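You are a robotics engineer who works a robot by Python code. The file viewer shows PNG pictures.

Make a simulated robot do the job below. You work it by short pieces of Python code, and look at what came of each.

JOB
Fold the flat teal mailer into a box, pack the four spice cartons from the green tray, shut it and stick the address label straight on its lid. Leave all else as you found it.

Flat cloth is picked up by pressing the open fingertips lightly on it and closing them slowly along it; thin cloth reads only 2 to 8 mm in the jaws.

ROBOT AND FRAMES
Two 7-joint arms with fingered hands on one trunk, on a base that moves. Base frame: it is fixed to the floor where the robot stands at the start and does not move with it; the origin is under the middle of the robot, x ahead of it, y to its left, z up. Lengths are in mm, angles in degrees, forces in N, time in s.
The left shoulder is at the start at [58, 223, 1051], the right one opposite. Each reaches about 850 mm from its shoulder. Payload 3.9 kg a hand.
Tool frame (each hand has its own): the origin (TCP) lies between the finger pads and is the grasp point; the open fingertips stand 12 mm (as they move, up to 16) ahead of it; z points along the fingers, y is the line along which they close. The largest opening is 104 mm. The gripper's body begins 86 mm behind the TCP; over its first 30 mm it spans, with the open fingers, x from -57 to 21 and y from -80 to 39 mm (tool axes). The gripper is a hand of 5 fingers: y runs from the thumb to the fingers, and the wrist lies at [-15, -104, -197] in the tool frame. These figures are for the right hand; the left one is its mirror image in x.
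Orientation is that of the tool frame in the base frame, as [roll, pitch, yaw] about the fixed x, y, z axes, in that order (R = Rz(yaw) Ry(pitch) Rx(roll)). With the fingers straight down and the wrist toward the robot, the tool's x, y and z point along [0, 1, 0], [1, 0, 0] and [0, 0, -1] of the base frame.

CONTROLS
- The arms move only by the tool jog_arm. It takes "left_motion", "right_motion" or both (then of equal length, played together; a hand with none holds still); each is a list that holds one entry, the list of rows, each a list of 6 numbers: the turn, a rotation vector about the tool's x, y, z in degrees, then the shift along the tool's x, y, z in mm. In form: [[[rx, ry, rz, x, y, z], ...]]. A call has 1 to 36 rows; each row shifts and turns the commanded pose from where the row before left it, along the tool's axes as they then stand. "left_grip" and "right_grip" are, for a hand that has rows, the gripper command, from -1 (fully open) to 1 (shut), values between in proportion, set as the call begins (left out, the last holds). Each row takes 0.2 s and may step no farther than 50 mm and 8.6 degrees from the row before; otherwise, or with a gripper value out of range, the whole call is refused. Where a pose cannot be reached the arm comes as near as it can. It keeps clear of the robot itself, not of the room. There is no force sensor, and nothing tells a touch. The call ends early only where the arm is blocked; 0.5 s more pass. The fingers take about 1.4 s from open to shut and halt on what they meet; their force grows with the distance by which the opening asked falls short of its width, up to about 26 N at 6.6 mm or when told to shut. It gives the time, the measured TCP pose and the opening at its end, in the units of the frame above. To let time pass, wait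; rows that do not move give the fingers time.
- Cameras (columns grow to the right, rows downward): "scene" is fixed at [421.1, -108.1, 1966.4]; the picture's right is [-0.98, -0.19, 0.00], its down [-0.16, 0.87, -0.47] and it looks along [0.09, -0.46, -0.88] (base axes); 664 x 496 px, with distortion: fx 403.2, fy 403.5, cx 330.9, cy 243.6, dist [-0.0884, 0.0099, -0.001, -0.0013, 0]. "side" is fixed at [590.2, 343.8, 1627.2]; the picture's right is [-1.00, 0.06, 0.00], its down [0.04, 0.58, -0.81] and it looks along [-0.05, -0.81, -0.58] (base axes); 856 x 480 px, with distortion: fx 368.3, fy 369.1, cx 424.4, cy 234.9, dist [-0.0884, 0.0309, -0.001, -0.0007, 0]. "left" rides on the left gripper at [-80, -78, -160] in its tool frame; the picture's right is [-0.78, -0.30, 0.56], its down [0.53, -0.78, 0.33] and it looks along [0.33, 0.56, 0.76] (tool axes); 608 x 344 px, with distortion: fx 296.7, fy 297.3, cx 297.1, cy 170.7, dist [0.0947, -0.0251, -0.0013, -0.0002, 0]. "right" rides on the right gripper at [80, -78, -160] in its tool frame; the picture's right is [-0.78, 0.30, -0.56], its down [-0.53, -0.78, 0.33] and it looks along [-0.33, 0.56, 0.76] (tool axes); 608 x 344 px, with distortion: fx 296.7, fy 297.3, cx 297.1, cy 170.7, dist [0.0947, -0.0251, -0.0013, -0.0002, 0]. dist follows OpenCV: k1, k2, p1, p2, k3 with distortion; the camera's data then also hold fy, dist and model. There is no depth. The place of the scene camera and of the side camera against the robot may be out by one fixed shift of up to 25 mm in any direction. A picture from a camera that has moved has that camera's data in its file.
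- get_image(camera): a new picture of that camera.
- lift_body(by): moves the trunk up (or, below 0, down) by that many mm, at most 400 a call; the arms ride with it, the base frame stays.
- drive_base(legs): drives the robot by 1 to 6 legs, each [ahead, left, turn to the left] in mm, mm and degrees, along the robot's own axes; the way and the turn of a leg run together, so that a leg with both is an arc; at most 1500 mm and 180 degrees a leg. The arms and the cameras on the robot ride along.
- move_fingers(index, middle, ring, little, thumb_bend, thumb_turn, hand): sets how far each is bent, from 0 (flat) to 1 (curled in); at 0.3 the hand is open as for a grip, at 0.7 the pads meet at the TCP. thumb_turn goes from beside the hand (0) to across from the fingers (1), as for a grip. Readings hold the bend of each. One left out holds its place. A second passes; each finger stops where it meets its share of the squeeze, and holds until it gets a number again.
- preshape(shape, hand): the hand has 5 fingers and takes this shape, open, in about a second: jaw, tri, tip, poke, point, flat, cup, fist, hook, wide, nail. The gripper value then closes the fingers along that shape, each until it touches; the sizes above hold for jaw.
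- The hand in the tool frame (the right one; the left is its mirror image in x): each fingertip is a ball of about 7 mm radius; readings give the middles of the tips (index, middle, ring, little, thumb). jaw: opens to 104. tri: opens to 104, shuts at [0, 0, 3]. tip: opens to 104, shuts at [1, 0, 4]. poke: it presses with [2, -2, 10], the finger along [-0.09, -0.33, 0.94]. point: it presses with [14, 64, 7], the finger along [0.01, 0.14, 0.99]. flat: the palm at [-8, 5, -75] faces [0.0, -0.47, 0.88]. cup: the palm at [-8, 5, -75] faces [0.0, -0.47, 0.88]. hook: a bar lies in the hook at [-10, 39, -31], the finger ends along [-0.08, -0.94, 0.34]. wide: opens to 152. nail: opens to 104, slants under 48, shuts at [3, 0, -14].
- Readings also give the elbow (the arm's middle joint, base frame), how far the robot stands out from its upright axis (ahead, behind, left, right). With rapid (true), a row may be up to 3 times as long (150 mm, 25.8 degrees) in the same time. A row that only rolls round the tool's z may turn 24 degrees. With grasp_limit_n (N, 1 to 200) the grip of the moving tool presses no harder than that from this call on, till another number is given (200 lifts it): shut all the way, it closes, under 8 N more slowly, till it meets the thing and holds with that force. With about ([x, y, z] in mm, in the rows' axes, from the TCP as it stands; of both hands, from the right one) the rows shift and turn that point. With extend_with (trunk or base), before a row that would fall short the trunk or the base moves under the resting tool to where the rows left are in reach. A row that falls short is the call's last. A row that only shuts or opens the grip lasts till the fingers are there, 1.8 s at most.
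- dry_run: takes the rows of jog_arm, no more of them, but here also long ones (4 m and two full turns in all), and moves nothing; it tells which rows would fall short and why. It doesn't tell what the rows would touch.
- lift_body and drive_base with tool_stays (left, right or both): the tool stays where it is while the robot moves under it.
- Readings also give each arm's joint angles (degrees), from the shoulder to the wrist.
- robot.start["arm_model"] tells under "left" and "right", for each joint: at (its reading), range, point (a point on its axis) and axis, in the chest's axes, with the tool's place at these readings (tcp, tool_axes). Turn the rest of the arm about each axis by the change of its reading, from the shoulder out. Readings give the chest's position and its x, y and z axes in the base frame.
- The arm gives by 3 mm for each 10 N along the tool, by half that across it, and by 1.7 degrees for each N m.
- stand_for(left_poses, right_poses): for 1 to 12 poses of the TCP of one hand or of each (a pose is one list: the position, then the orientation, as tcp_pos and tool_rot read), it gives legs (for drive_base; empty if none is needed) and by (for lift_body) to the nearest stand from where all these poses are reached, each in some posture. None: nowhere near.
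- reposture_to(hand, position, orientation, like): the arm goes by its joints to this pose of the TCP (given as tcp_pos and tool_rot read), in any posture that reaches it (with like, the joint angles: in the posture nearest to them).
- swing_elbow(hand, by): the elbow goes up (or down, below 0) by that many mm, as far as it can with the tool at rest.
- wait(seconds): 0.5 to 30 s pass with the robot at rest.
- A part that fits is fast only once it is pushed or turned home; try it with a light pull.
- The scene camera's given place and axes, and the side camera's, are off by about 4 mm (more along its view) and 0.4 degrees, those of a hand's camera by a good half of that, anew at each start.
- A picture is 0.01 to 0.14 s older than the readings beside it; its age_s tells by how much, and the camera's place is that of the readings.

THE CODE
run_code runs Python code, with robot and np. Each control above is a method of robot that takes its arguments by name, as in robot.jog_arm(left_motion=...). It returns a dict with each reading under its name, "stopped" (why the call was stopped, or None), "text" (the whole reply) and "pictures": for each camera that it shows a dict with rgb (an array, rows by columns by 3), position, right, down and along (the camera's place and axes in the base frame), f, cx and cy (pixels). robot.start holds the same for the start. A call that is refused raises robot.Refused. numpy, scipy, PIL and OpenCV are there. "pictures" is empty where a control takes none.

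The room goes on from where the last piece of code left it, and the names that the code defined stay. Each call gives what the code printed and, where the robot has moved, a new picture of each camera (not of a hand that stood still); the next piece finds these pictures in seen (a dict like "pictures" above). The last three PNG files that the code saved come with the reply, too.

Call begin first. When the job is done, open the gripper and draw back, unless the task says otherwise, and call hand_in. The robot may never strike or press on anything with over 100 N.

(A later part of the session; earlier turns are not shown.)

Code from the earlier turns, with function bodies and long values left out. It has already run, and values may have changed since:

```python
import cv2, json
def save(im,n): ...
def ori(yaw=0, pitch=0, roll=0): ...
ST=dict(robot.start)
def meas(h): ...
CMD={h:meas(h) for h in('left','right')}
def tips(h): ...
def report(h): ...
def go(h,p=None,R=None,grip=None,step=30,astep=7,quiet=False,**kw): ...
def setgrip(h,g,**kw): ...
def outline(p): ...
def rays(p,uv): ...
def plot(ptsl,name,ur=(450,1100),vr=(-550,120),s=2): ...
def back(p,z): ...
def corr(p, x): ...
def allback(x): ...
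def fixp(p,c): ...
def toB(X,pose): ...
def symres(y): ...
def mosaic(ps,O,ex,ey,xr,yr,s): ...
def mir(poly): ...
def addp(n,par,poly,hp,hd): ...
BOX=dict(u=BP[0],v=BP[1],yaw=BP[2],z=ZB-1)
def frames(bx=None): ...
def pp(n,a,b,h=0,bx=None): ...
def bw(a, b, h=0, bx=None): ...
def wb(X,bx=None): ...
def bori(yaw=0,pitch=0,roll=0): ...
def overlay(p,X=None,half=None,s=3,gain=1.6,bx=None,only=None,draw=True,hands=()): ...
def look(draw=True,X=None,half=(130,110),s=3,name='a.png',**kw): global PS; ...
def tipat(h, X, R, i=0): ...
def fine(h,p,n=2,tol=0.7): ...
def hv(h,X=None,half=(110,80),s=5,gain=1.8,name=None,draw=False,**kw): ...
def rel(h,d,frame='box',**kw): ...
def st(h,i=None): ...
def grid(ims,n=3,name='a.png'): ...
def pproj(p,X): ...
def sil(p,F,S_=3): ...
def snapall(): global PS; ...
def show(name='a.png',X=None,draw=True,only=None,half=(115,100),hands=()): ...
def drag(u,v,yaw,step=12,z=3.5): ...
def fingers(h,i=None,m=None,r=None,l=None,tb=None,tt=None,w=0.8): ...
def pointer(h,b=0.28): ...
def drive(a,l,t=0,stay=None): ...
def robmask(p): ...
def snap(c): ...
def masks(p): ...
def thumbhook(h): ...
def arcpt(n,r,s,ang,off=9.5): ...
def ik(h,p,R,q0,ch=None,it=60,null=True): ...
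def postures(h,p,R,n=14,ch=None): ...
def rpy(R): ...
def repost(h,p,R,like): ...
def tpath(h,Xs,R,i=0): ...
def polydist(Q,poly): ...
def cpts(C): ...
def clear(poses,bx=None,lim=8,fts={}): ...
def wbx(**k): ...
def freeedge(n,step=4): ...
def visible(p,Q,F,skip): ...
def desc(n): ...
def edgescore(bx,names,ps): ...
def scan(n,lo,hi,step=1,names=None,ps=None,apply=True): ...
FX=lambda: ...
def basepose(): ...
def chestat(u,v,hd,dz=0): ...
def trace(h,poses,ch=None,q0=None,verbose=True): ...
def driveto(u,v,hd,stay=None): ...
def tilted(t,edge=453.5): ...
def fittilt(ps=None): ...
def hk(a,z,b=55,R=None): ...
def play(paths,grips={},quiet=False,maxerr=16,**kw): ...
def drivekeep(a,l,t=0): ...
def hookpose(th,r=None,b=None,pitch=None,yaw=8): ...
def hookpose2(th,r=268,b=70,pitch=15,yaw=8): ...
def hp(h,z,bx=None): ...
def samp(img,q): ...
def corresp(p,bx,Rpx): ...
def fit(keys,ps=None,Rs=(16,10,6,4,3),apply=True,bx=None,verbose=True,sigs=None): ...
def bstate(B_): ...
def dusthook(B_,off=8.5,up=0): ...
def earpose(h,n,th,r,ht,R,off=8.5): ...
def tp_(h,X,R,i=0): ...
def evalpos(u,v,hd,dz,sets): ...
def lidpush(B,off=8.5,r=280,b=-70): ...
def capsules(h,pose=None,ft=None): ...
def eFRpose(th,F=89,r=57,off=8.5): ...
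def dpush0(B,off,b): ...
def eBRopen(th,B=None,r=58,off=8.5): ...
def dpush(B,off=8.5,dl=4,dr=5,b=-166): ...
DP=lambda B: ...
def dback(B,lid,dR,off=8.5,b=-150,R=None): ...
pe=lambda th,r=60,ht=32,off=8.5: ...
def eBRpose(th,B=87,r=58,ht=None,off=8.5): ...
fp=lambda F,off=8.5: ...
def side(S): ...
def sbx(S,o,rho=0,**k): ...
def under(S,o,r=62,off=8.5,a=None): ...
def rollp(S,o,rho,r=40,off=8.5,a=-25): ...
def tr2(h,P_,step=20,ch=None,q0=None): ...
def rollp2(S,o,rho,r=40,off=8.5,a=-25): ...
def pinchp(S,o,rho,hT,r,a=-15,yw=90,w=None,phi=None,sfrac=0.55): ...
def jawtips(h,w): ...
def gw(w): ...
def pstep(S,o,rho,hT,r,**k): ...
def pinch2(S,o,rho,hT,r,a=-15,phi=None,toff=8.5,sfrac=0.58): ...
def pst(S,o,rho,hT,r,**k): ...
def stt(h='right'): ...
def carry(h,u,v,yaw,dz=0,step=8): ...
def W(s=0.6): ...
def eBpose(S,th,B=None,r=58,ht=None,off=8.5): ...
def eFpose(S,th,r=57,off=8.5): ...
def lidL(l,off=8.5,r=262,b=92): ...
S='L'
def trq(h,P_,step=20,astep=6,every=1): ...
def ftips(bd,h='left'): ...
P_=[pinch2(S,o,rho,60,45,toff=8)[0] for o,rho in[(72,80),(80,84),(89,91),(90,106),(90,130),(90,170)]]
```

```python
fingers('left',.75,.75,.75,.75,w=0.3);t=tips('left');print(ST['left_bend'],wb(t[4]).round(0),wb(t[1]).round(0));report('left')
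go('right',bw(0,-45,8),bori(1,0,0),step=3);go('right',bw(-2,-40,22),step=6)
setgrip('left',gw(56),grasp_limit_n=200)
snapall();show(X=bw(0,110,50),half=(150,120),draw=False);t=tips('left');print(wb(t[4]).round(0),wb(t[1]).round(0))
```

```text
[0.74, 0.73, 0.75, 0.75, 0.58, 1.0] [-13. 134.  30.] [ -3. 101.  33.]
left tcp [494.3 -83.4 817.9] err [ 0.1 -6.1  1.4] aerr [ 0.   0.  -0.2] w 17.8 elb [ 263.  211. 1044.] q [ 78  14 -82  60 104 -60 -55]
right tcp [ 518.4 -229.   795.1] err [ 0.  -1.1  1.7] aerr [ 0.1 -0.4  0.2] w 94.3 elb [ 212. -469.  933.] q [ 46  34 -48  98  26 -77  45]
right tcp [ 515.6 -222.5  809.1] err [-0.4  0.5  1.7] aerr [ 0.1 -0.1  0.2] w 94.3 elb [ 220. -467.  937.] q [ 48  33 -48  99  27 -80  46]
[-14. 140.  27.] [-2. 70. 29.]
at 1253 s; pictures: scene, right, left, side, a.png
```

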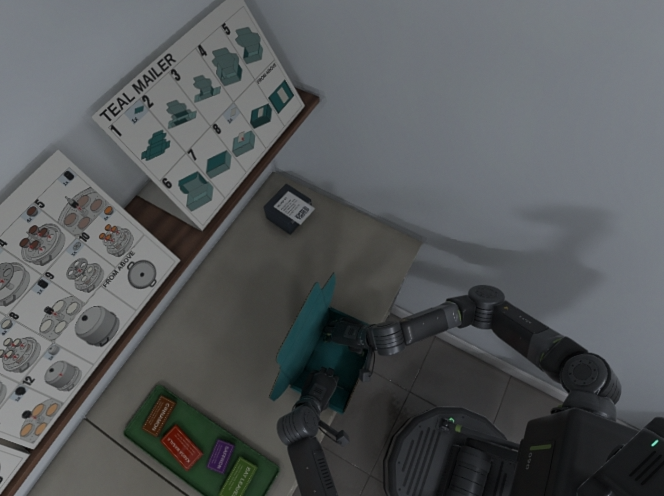

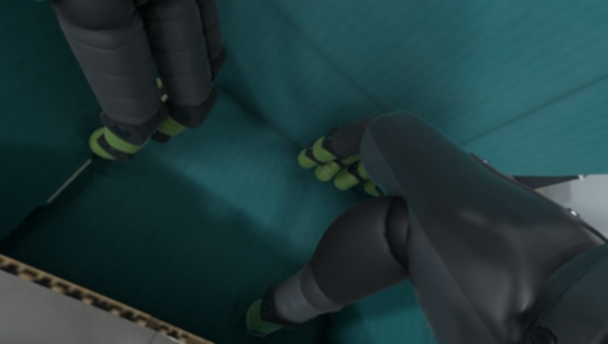

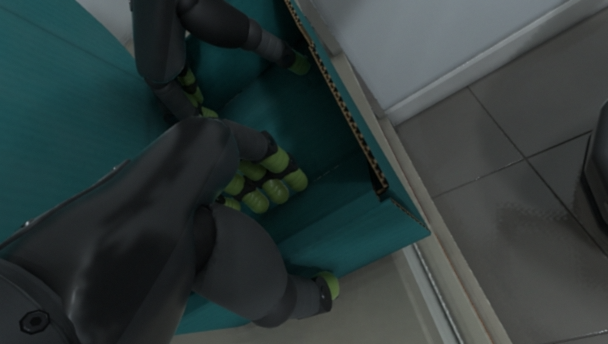

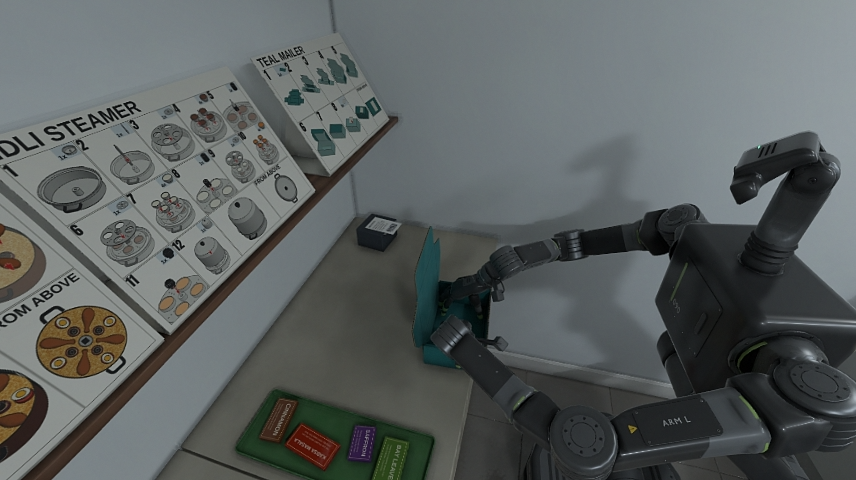

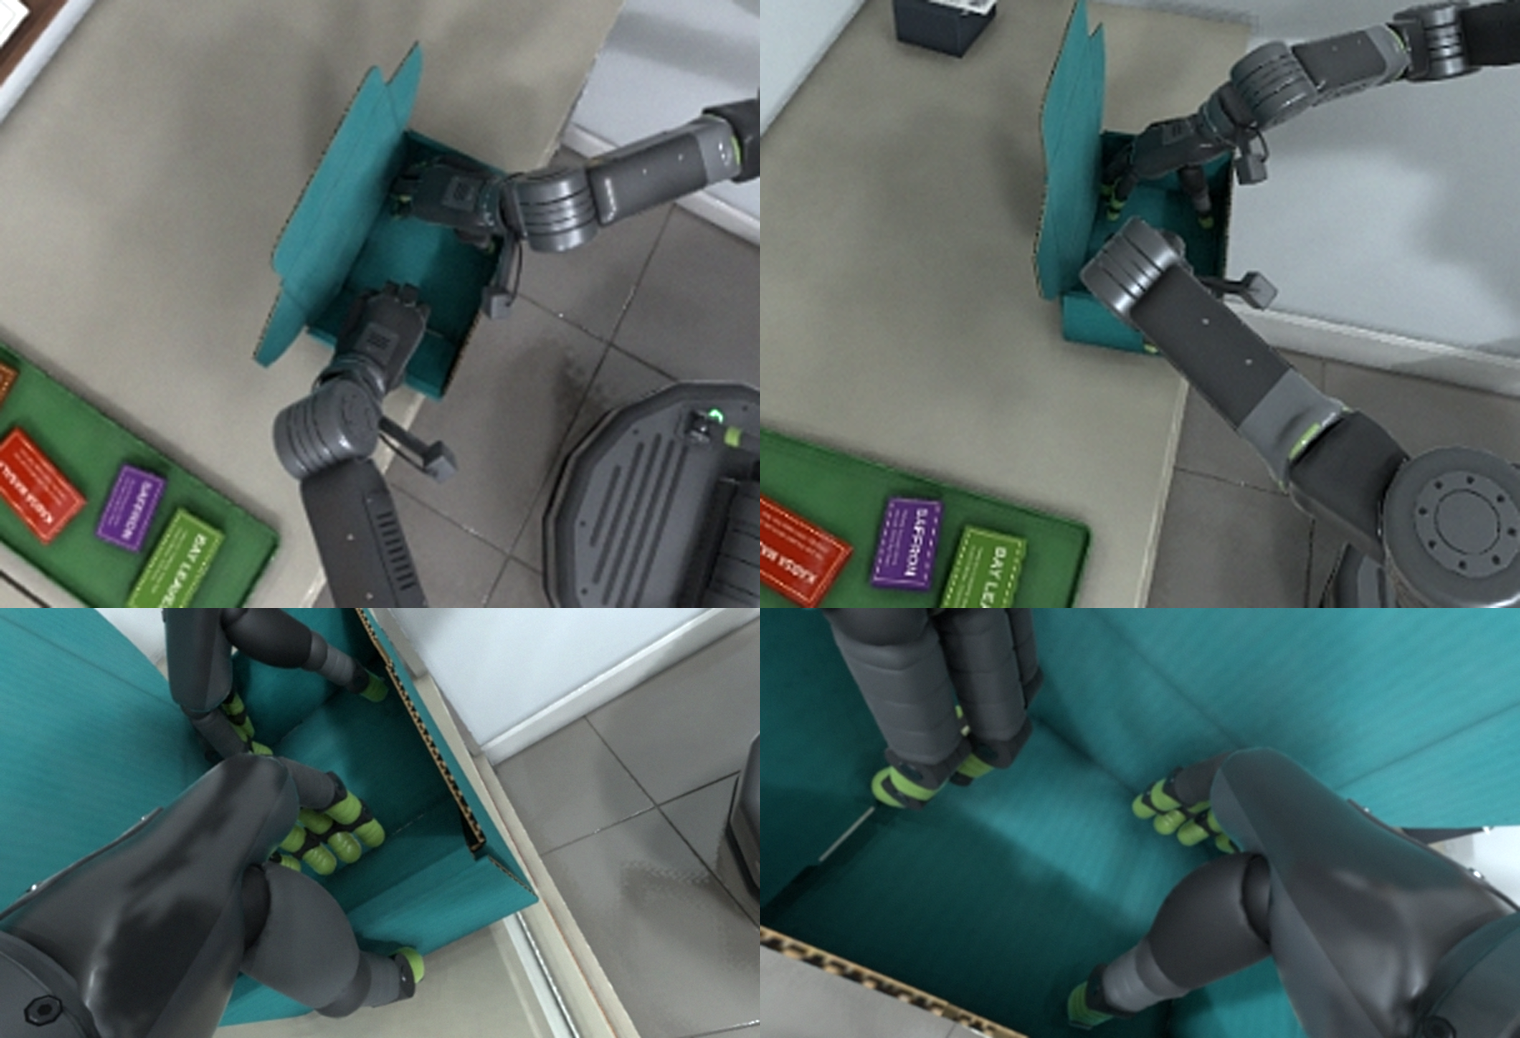

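```python
BOX.update(v=-177,iL=60);fit(['u','v','yaw'],Rs=(10,6,4,3))
print(wb(meas('left')[0]))
fingers('left',.56,.56,.56,.56,0.6,1.0,w=0.3);t=tips('left');print(ST['left_bend'],wb(t[4]).round(0),wb(t[1]).round(0))
go('left',bw(-12,108,25),bori(-90,0,0),step=3)
fingers('left',.63,.63,.63,.63,w=0.3)
go('left',bw(-12,110,17),bori(-90,0,0),step=3)
t=tips('left');print(ST['left_bend'],wb(t[4]).round(0),wb(t[1]).round(0))
snapall();BOX.update(iL=80);fit(['u','v','yaw'],Rs=(10,6,4,3));show(X=bw(0,110,50),half=(150,120),draw=False)
```

```text
fit u=513.3(0.4) v=-175.2(0.8) yaw=2.8(0.2) n 539 med 0.89
[-14.   96.7  32.1]
[0.56, 0.56, 0.56, 0.56, 0.61, 1.0] [-13. 117.  29.] [-3. 71. 29.]
left tcp [497.2 -69.3 812.8] err [ 1.2 -1.4  2.4] aerr [-0.1  0.1  0.2] w 28.1 elb [ 262.  216. 1048.] q [ 78  15 -83  60 106 -61 -57]
left tcp [497.3 -67.9 806. ] err [ 1.3 -2.   3.6] aerr [-0.1 -0.   0.1] w 25.5 elb [ 259.  214. 1041.] q [ 77  15 -83  59 106 -60 -58]
[0.61, 0.61, 0.62, 0.63, 0.6, 1.0] [-12. 129.  18.] [ 1. 90. 17.]
fit u=516.8(0.4) v=-176.6(0.8) yaw=2.5(0.2) n 546 med 0.97
at 1259 s; pictures: scene, left, side, a.png
```

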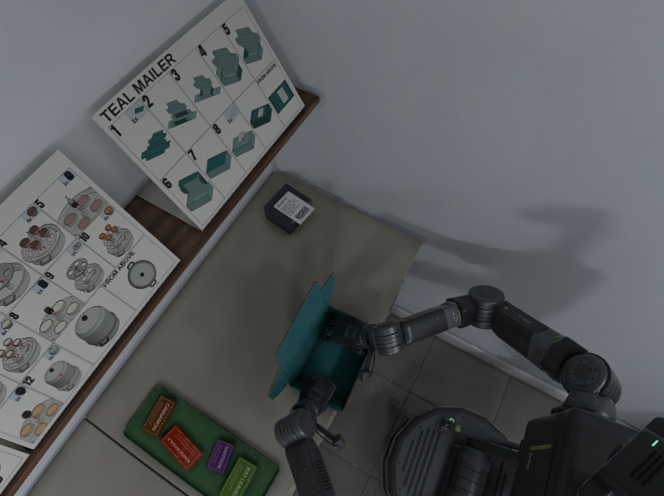

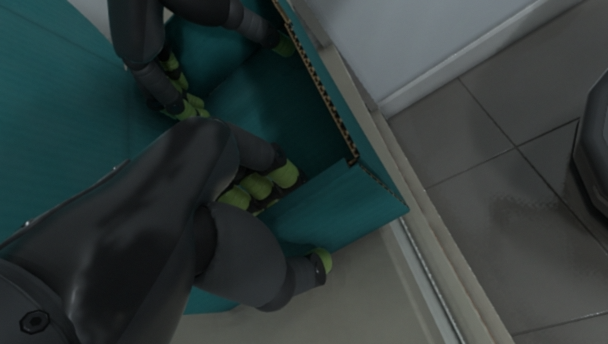

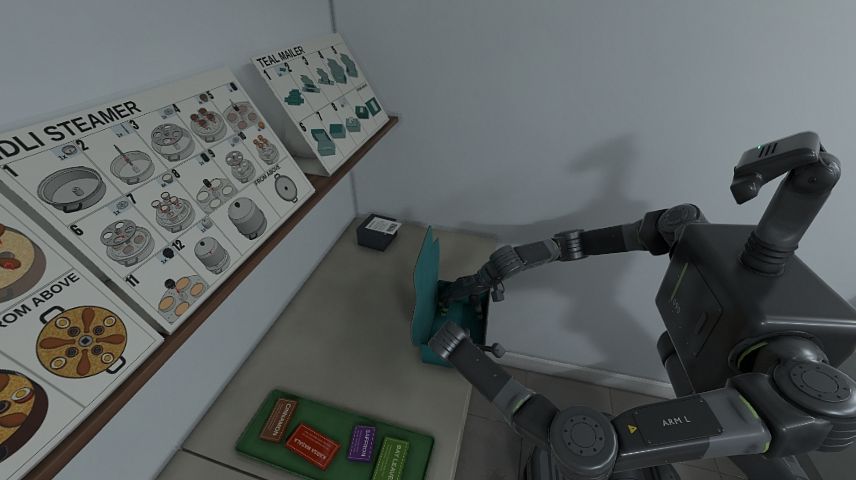

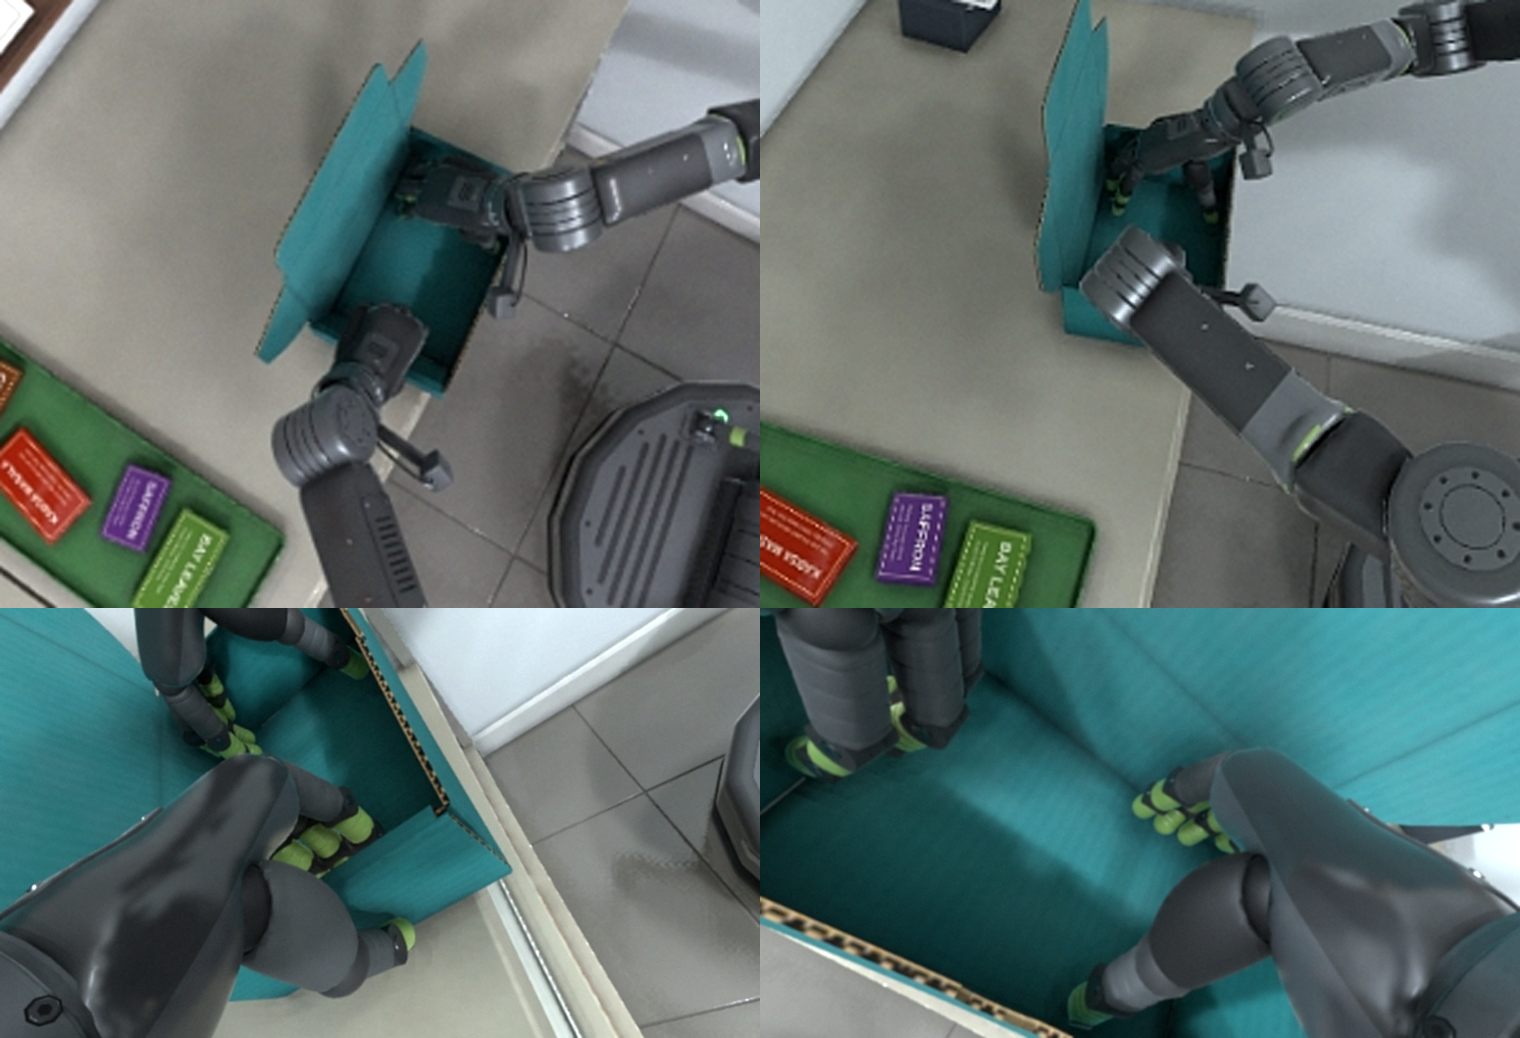

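```python
setgrip('left',1,grasp_limit_n=200);W(0.8);report('left')
t=tips('left');print(ST['left_bend'],wb(t[4]).round(0),wb(t[1]).round(0))
snapall();BOX.update(iL=90,v=-183);fit(['u','v','yaw','B','lid'],Rs=(10,6,4,3));show(X=bw(0,110,50),half=(150,120),draw=False)
```

```text
left tcp [497.7 -68.6 804.6] err [ 1.8 -2.7  2.2] aerr [-0.1  0.1  0.2] w 9.9 elb [ 260.  214. 1042.] q [ 77  15 -83  59 106 -60 -58]
[0.68, 0.68, 0.69, 0.69, 0.66, 1.0] [-16. 116.  18.] [-3. 99. 16.]
fit u=523.6(0.4) v=-187.9(0.8) yaw=5.4(0.2) B=85.0(0.9) lid=0.4(1.2) n 503 med 0.52
at 1261 s; pictures: scene, left, side, a.png
```

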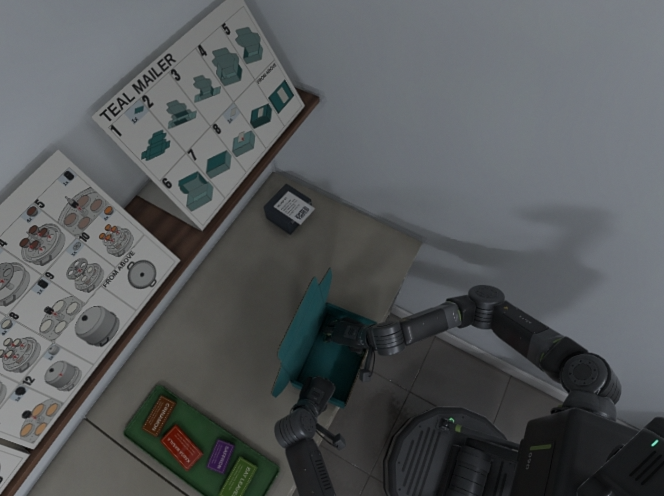

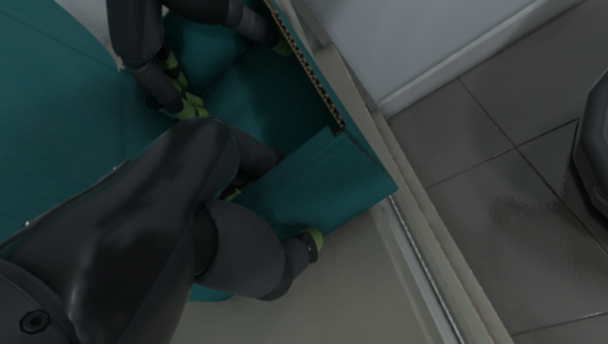

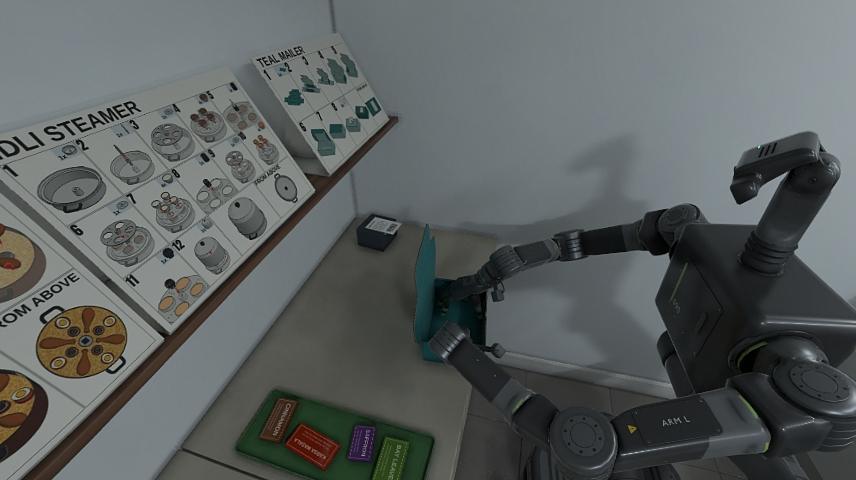

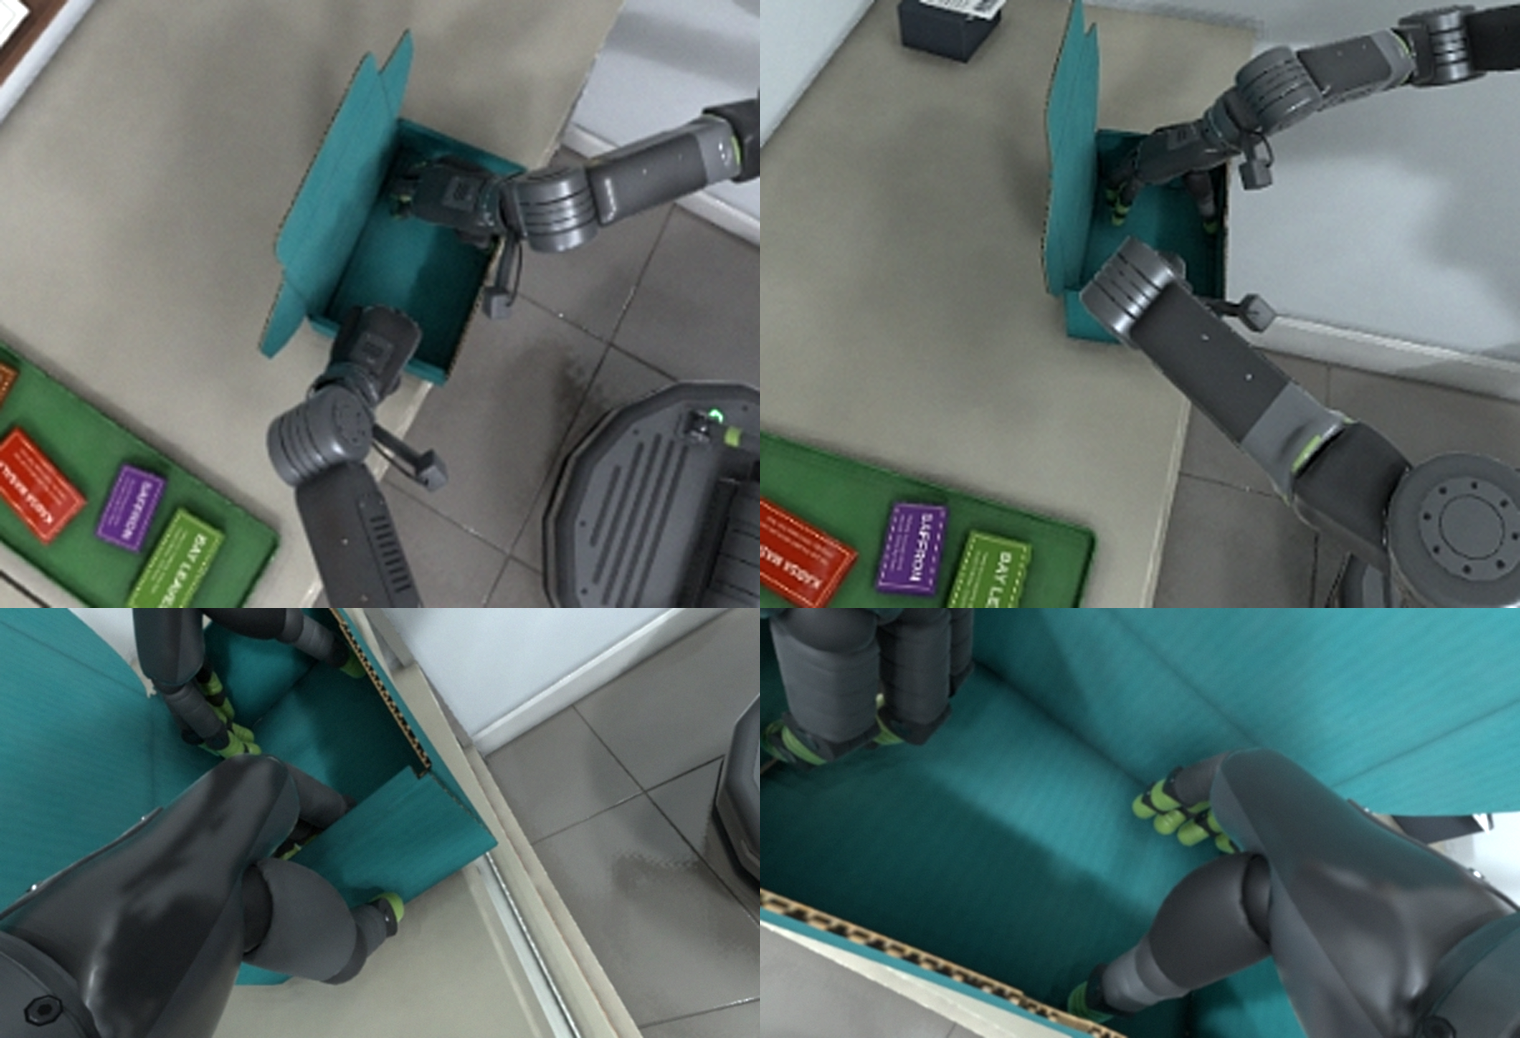

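```python
go('right',bw(-2,-25,40),bori(1,0,0),step=6)
setgrip('left',gw(30));W(0.5)
snapall()
def big(c,x0,x1,y0,y1,s=3,g=2.5): return np.clip(cv2.resize(PS[c]['rgb'][y0:y1,x0:x1],None,fx=s,fy=s,interpolation=cv2.INTER_CUBIC).astype(float)*g,0,255).astype(np.uint8)
save(big('right',0,330,0,344,3,3),'b.png');report('left')
```

```text
right tcp [ 524.6 -213.6  826.9] err [ 0.7 -0.6  1.5] aerr [ 0.2  0.  -0. ] w 94.3 elb [ 230. -459.  943.] q [ 50  31 -47  98  29 -81  44]
left tcp [497.6 -68.4 804.6] err [ 1.7 -2.5  2.2] aerr [-0.1  0.1  0.2] w 30.5 elb [ 258.  214. 1040.] q [ 77  15 -83  59 106 -60 -58]
at 1264 s; pictures: scene, right, left, side, b.png
```

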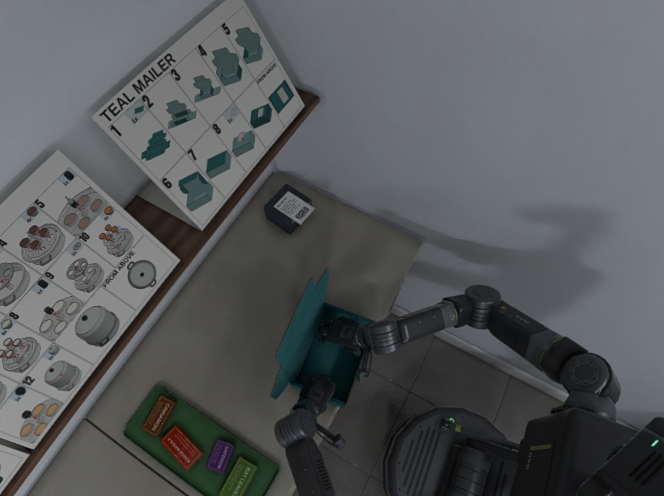

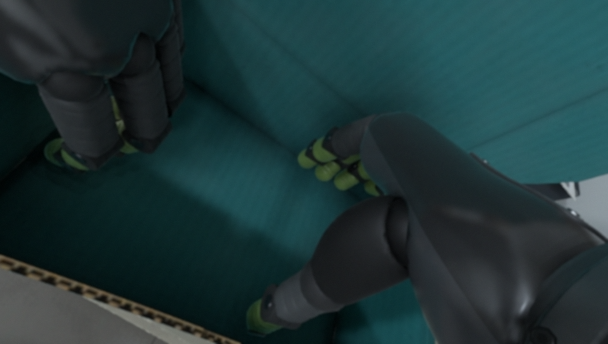

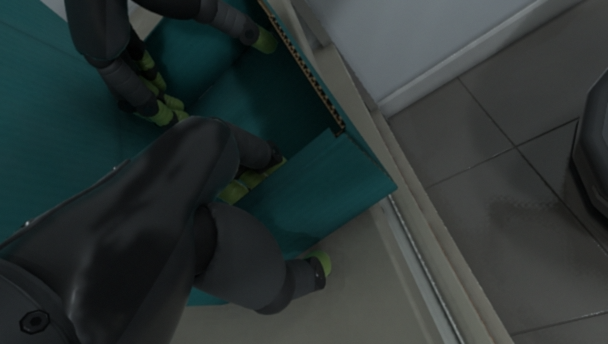

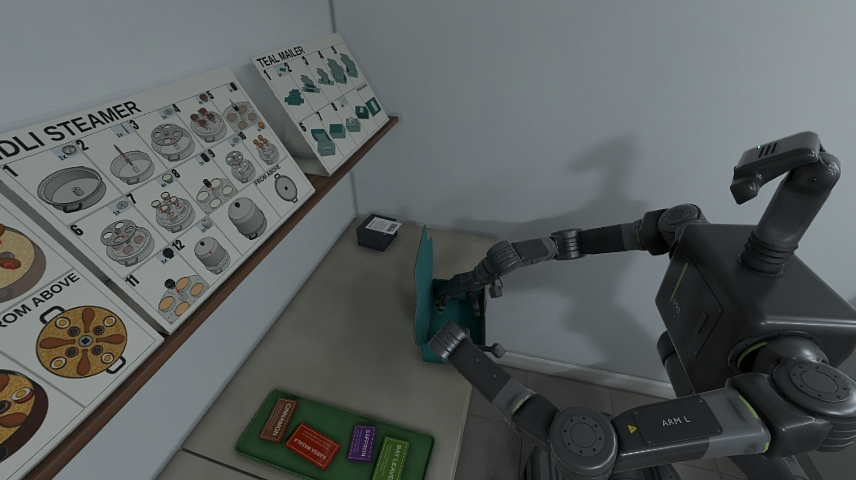

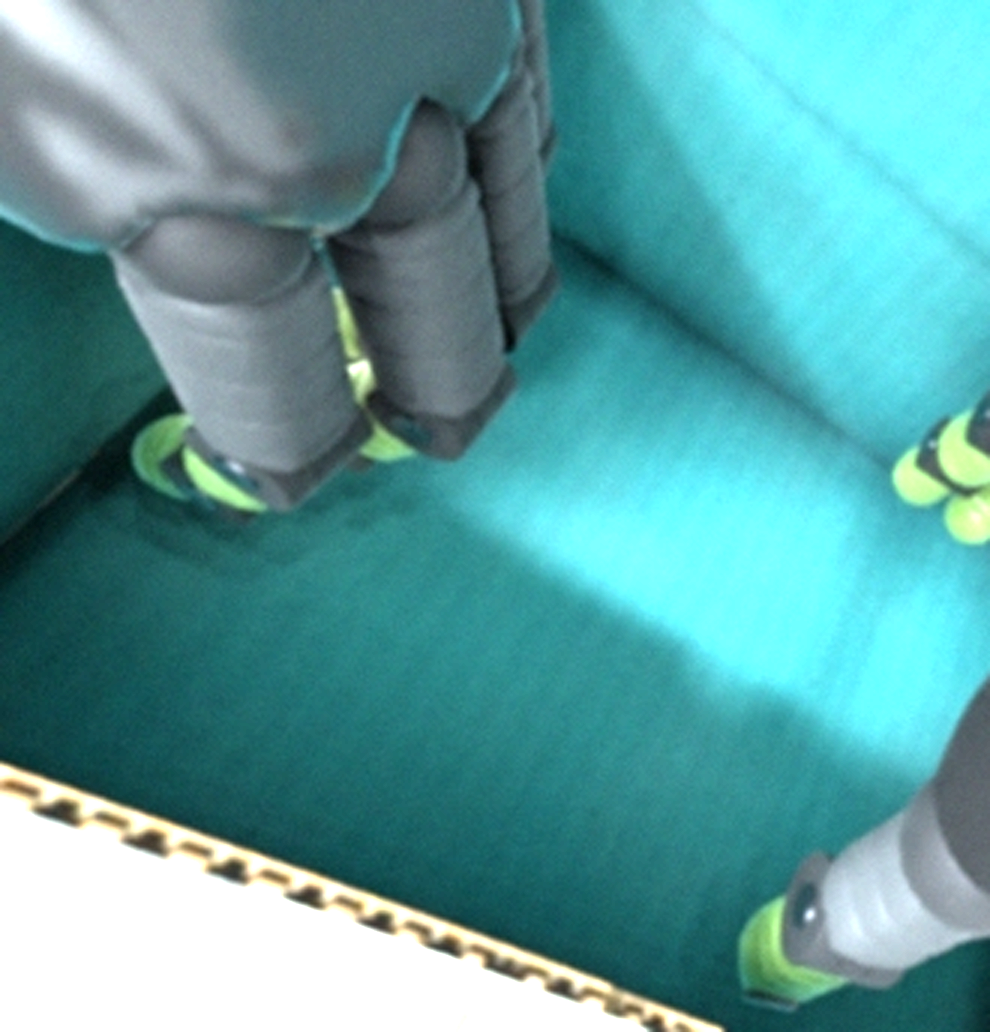

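```python
BOX.update(oL=90,sL=90,iL=90,eFL=90,eBL=90)
fit(['u','v','yaw','B','lid'],Rs=(10,6,4,3))
go('left',bw(-12,116,30),bori(-90,0,0),step=5)
setgrip('left',gw(44))
go('left',bw(-15,116,110),bori(-90,0,0),step=15)
go('left',bw(-30,170,140),bori(-70,0,0),step=15)
go('right',bw(-8,0,60),bori(1,0,0),step=8)
snapall();fit(['u','v','yaw','B','lid','F','oL'],Rs=(10,6,4,3));show(X=bw(0,40,50),half=(150,120),draw=False)
save(big('right',0,330,0,344,3,3),'b.png')
```

```text
fit u=526.9(0.4) v=-185.8(0.8) yaw=6.9(0.2) B=85.3(0.9) lid=0.1(1.2) n 548 med 0.59
left tcp [502.  -75.  814.7] err [ 1.  -2.9 -0.7] aerr [-0.2 -0.1  0.3] w 30.5 elb [ 264.  217. 1049.] q [ 78  15 -84  61 104 -58 -51]
left tcp [501.  -74.7 896.6] err [ 2.9 -2.2  1.2] aerr [-0.1 -0.1  0.4] w 43.6 elb [ 265.  227. 1089.] q [ 86  17 -82  67 105 -63 -44]
left tcp [477.6 -22.6 926.3] err [ 0.9 -2.   0.9] aerr [-0.1 -0.3  0.1] w 43.6 elb [ 237.  299. 1118.] q [ 91  31 -86  88  96 -55 -14]
right tcp [ 519.1 -187.2  846.7] err [ 0.2 -0.4  1.3] aerr [ 0.2 -0.3 -0.1] w 94.3 elb [ 241. -446.  945.] q [ 53  29 -48 100  29 -84  44]
fit u=525.4(0.4) v=-184.9(0.6) yaw=6.8(0.2) B=83.9(0.9) lid=1.7(1.2) F=88.5(0.5) oL=88.8(0.8) n 684 med 0.62
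at 1271 s; pictures: scene, right, left, side, a.png, b.png
```

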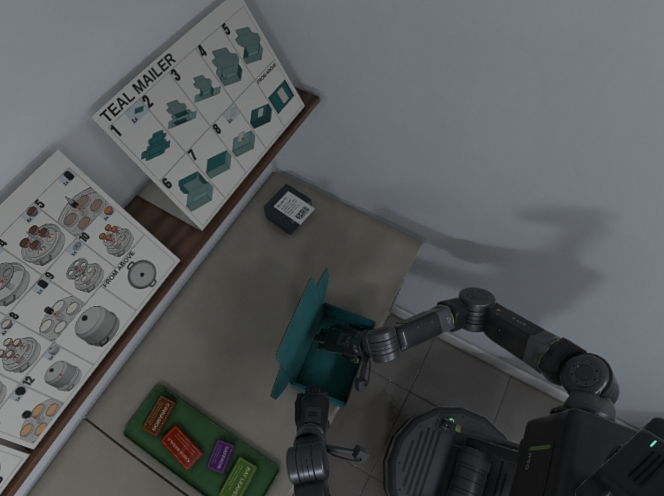

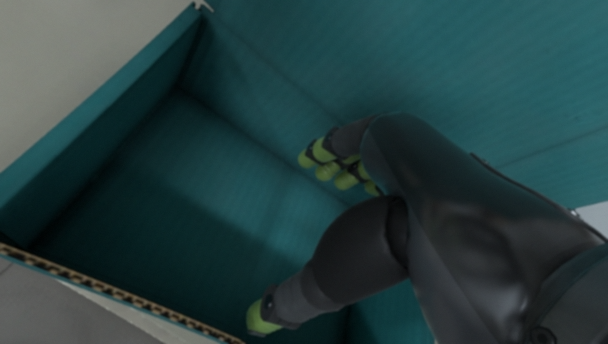

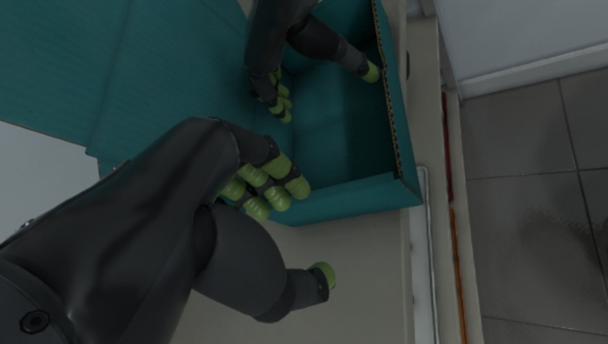

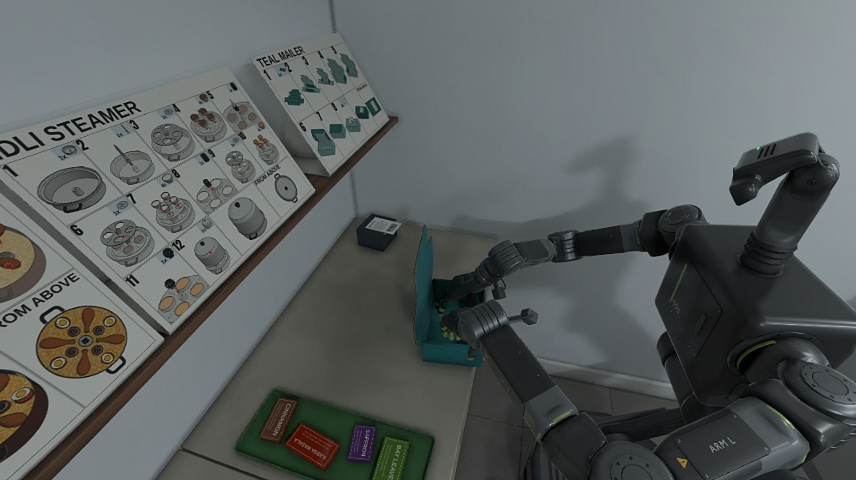

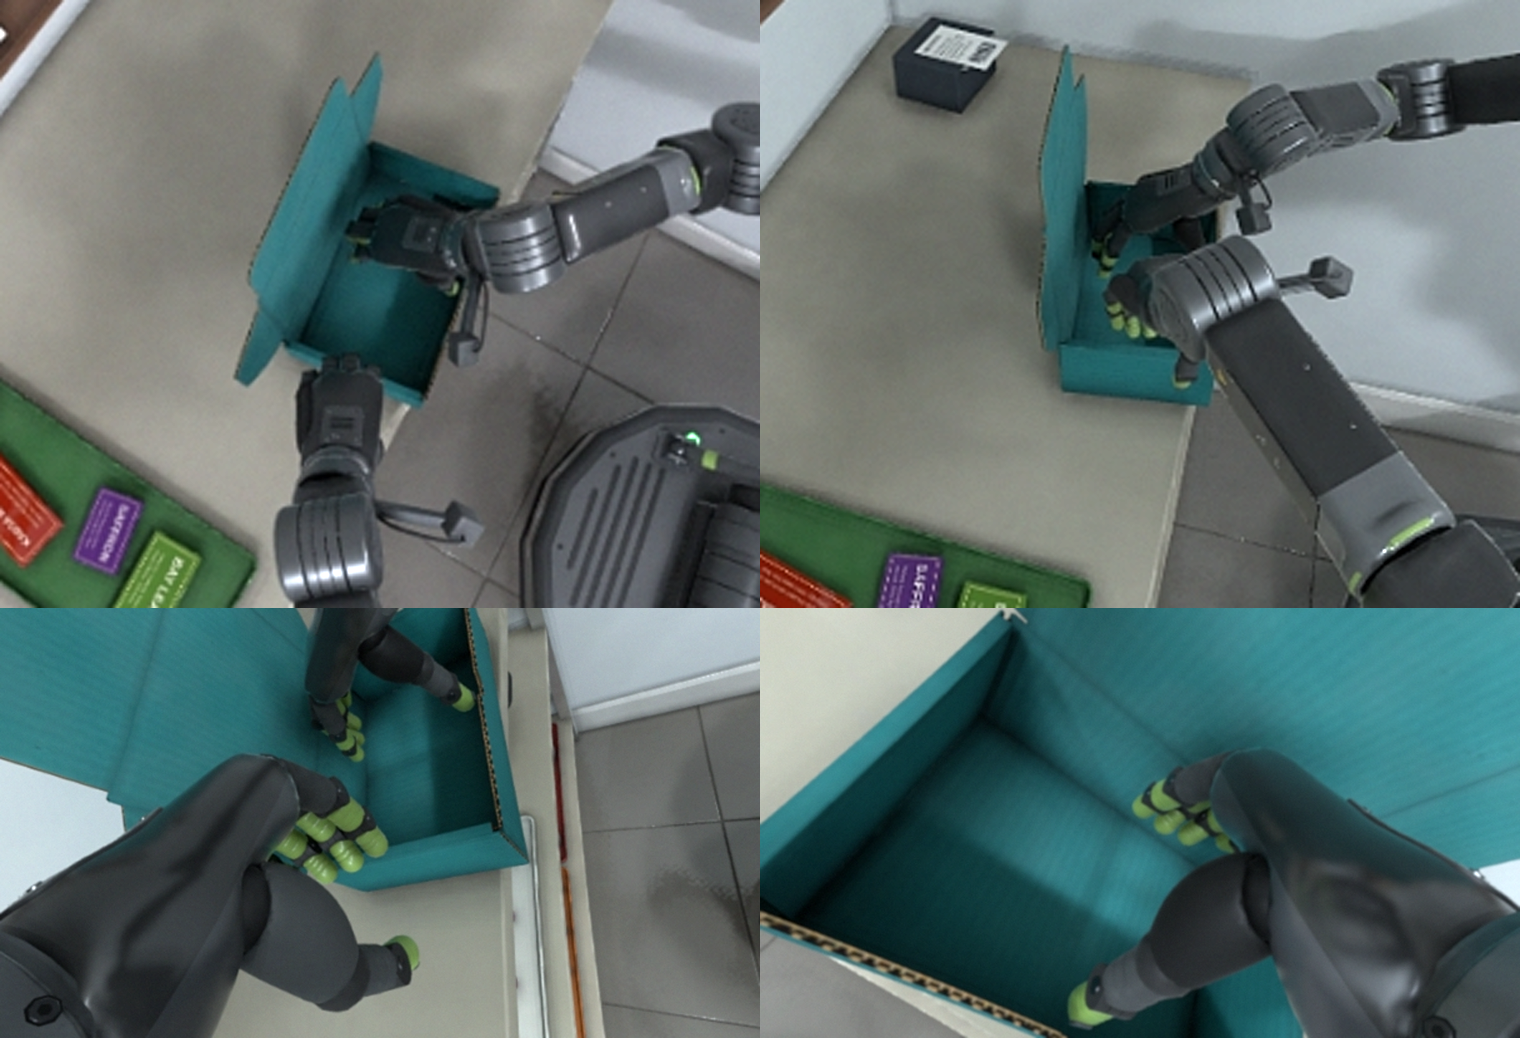

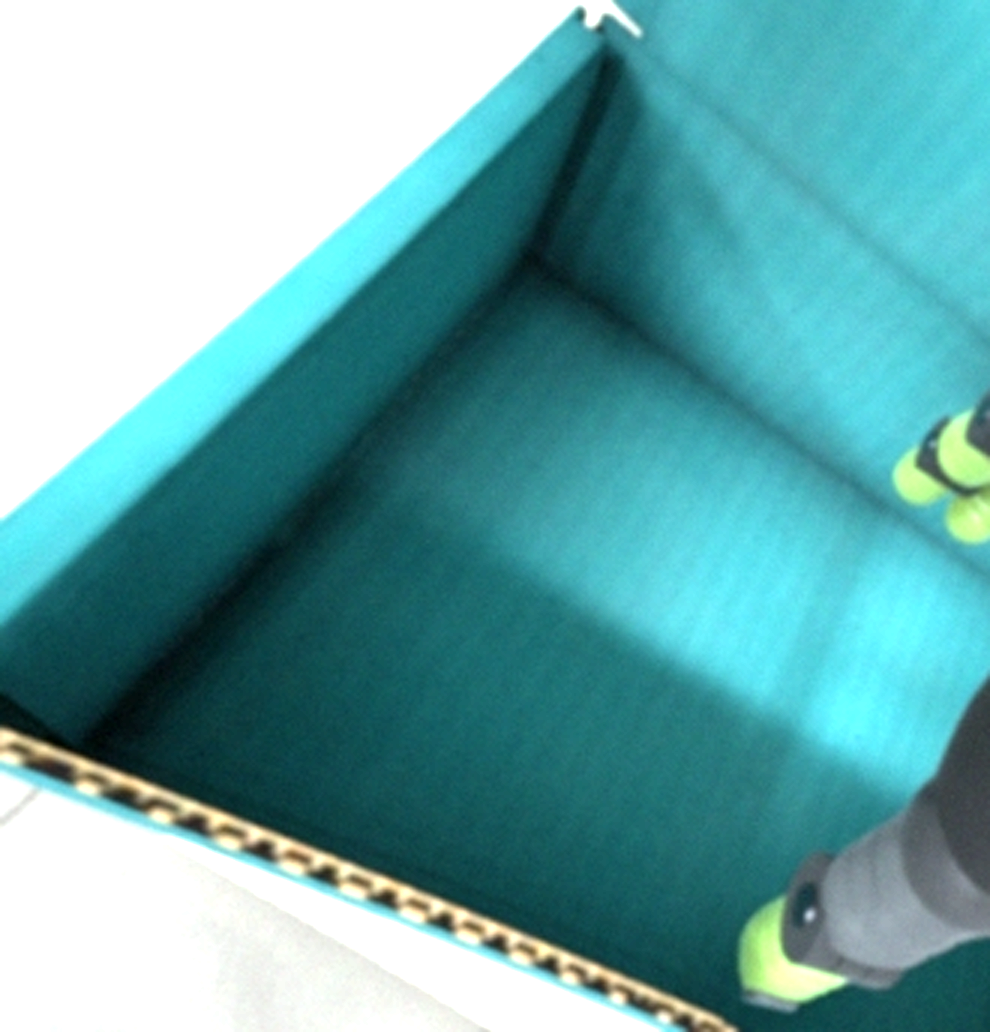

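```python
BOX.update(oL=89.5,B=84.5,lid=1)
go('left',bw(-40,250,150),bori(-40,0,0),step=20)
go('right',bw(-3,15,22),bori(0,0,0),step=8)
p0=CMD['right'][0].copy()
go('right',p0+[12,0,0],ori(3,0,0),step=3)
go('right',p0+[52,0,0],ori(0,0,0),step=4)
go('right',p0+[42,0,0],step=5)
BOX.update(u=565,yaw=1)
snapall();fit(['u','v','yaw','B','lid','F']);show(half=(190,160));print(wb(meas('right')[0]))
```

```text
left tcp [457.2  56.9 935. ] err [ 1.1 -1.7 -0.4] aerr [-0.2  0.   0.2] w 43.6 elb [ 184.  361. 1135.] q [ 95  45 -91 105  75 -55  26]
right tcp [ 522.3 -169.2  807.8] err [1.7 1.2 0.4] aerr [0.3 0.  0.2] w 94.3 elb [ 236. -429.  935.] q [ 51  26 -51  95  25 -80  47]
right tcp [ 533.3 -168.8  808.6] err [0.7 1.6 1.2] aerr [0.1 0.1 0.4] w 94.3 elb [ 247. -418.  938.] q [ 52  24 -51  92  23 -82  49]
right tcp [ 573.5 -169.4  809.4] err [0.9 0.9 2. ] aerr [ 0.4 -0.1  0.1] w 95.7 elb [ 257. -398.  946.] q [ 55  20 -50  82  22 -78  48]
right tcp [ 563.4 -168.9  808.5] err [0.8 1.5 1.1] aerr [ 0.4 -0.3  0.1] w 94.0 elb [ 255. -402.  941.] q [ 54  21 -50  85  22 -80  49]
fit u=563.0(0.8) v=-184.3(0.4) yaw=6.3(0.2) B=84.9(1.1) lid=0.4(1.4) F=89.4(1.4) n 706 med 0.66
[ 2.1 15.3 23.1]
at 1279 s; pictures: scene, right, left, side, a.png
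```

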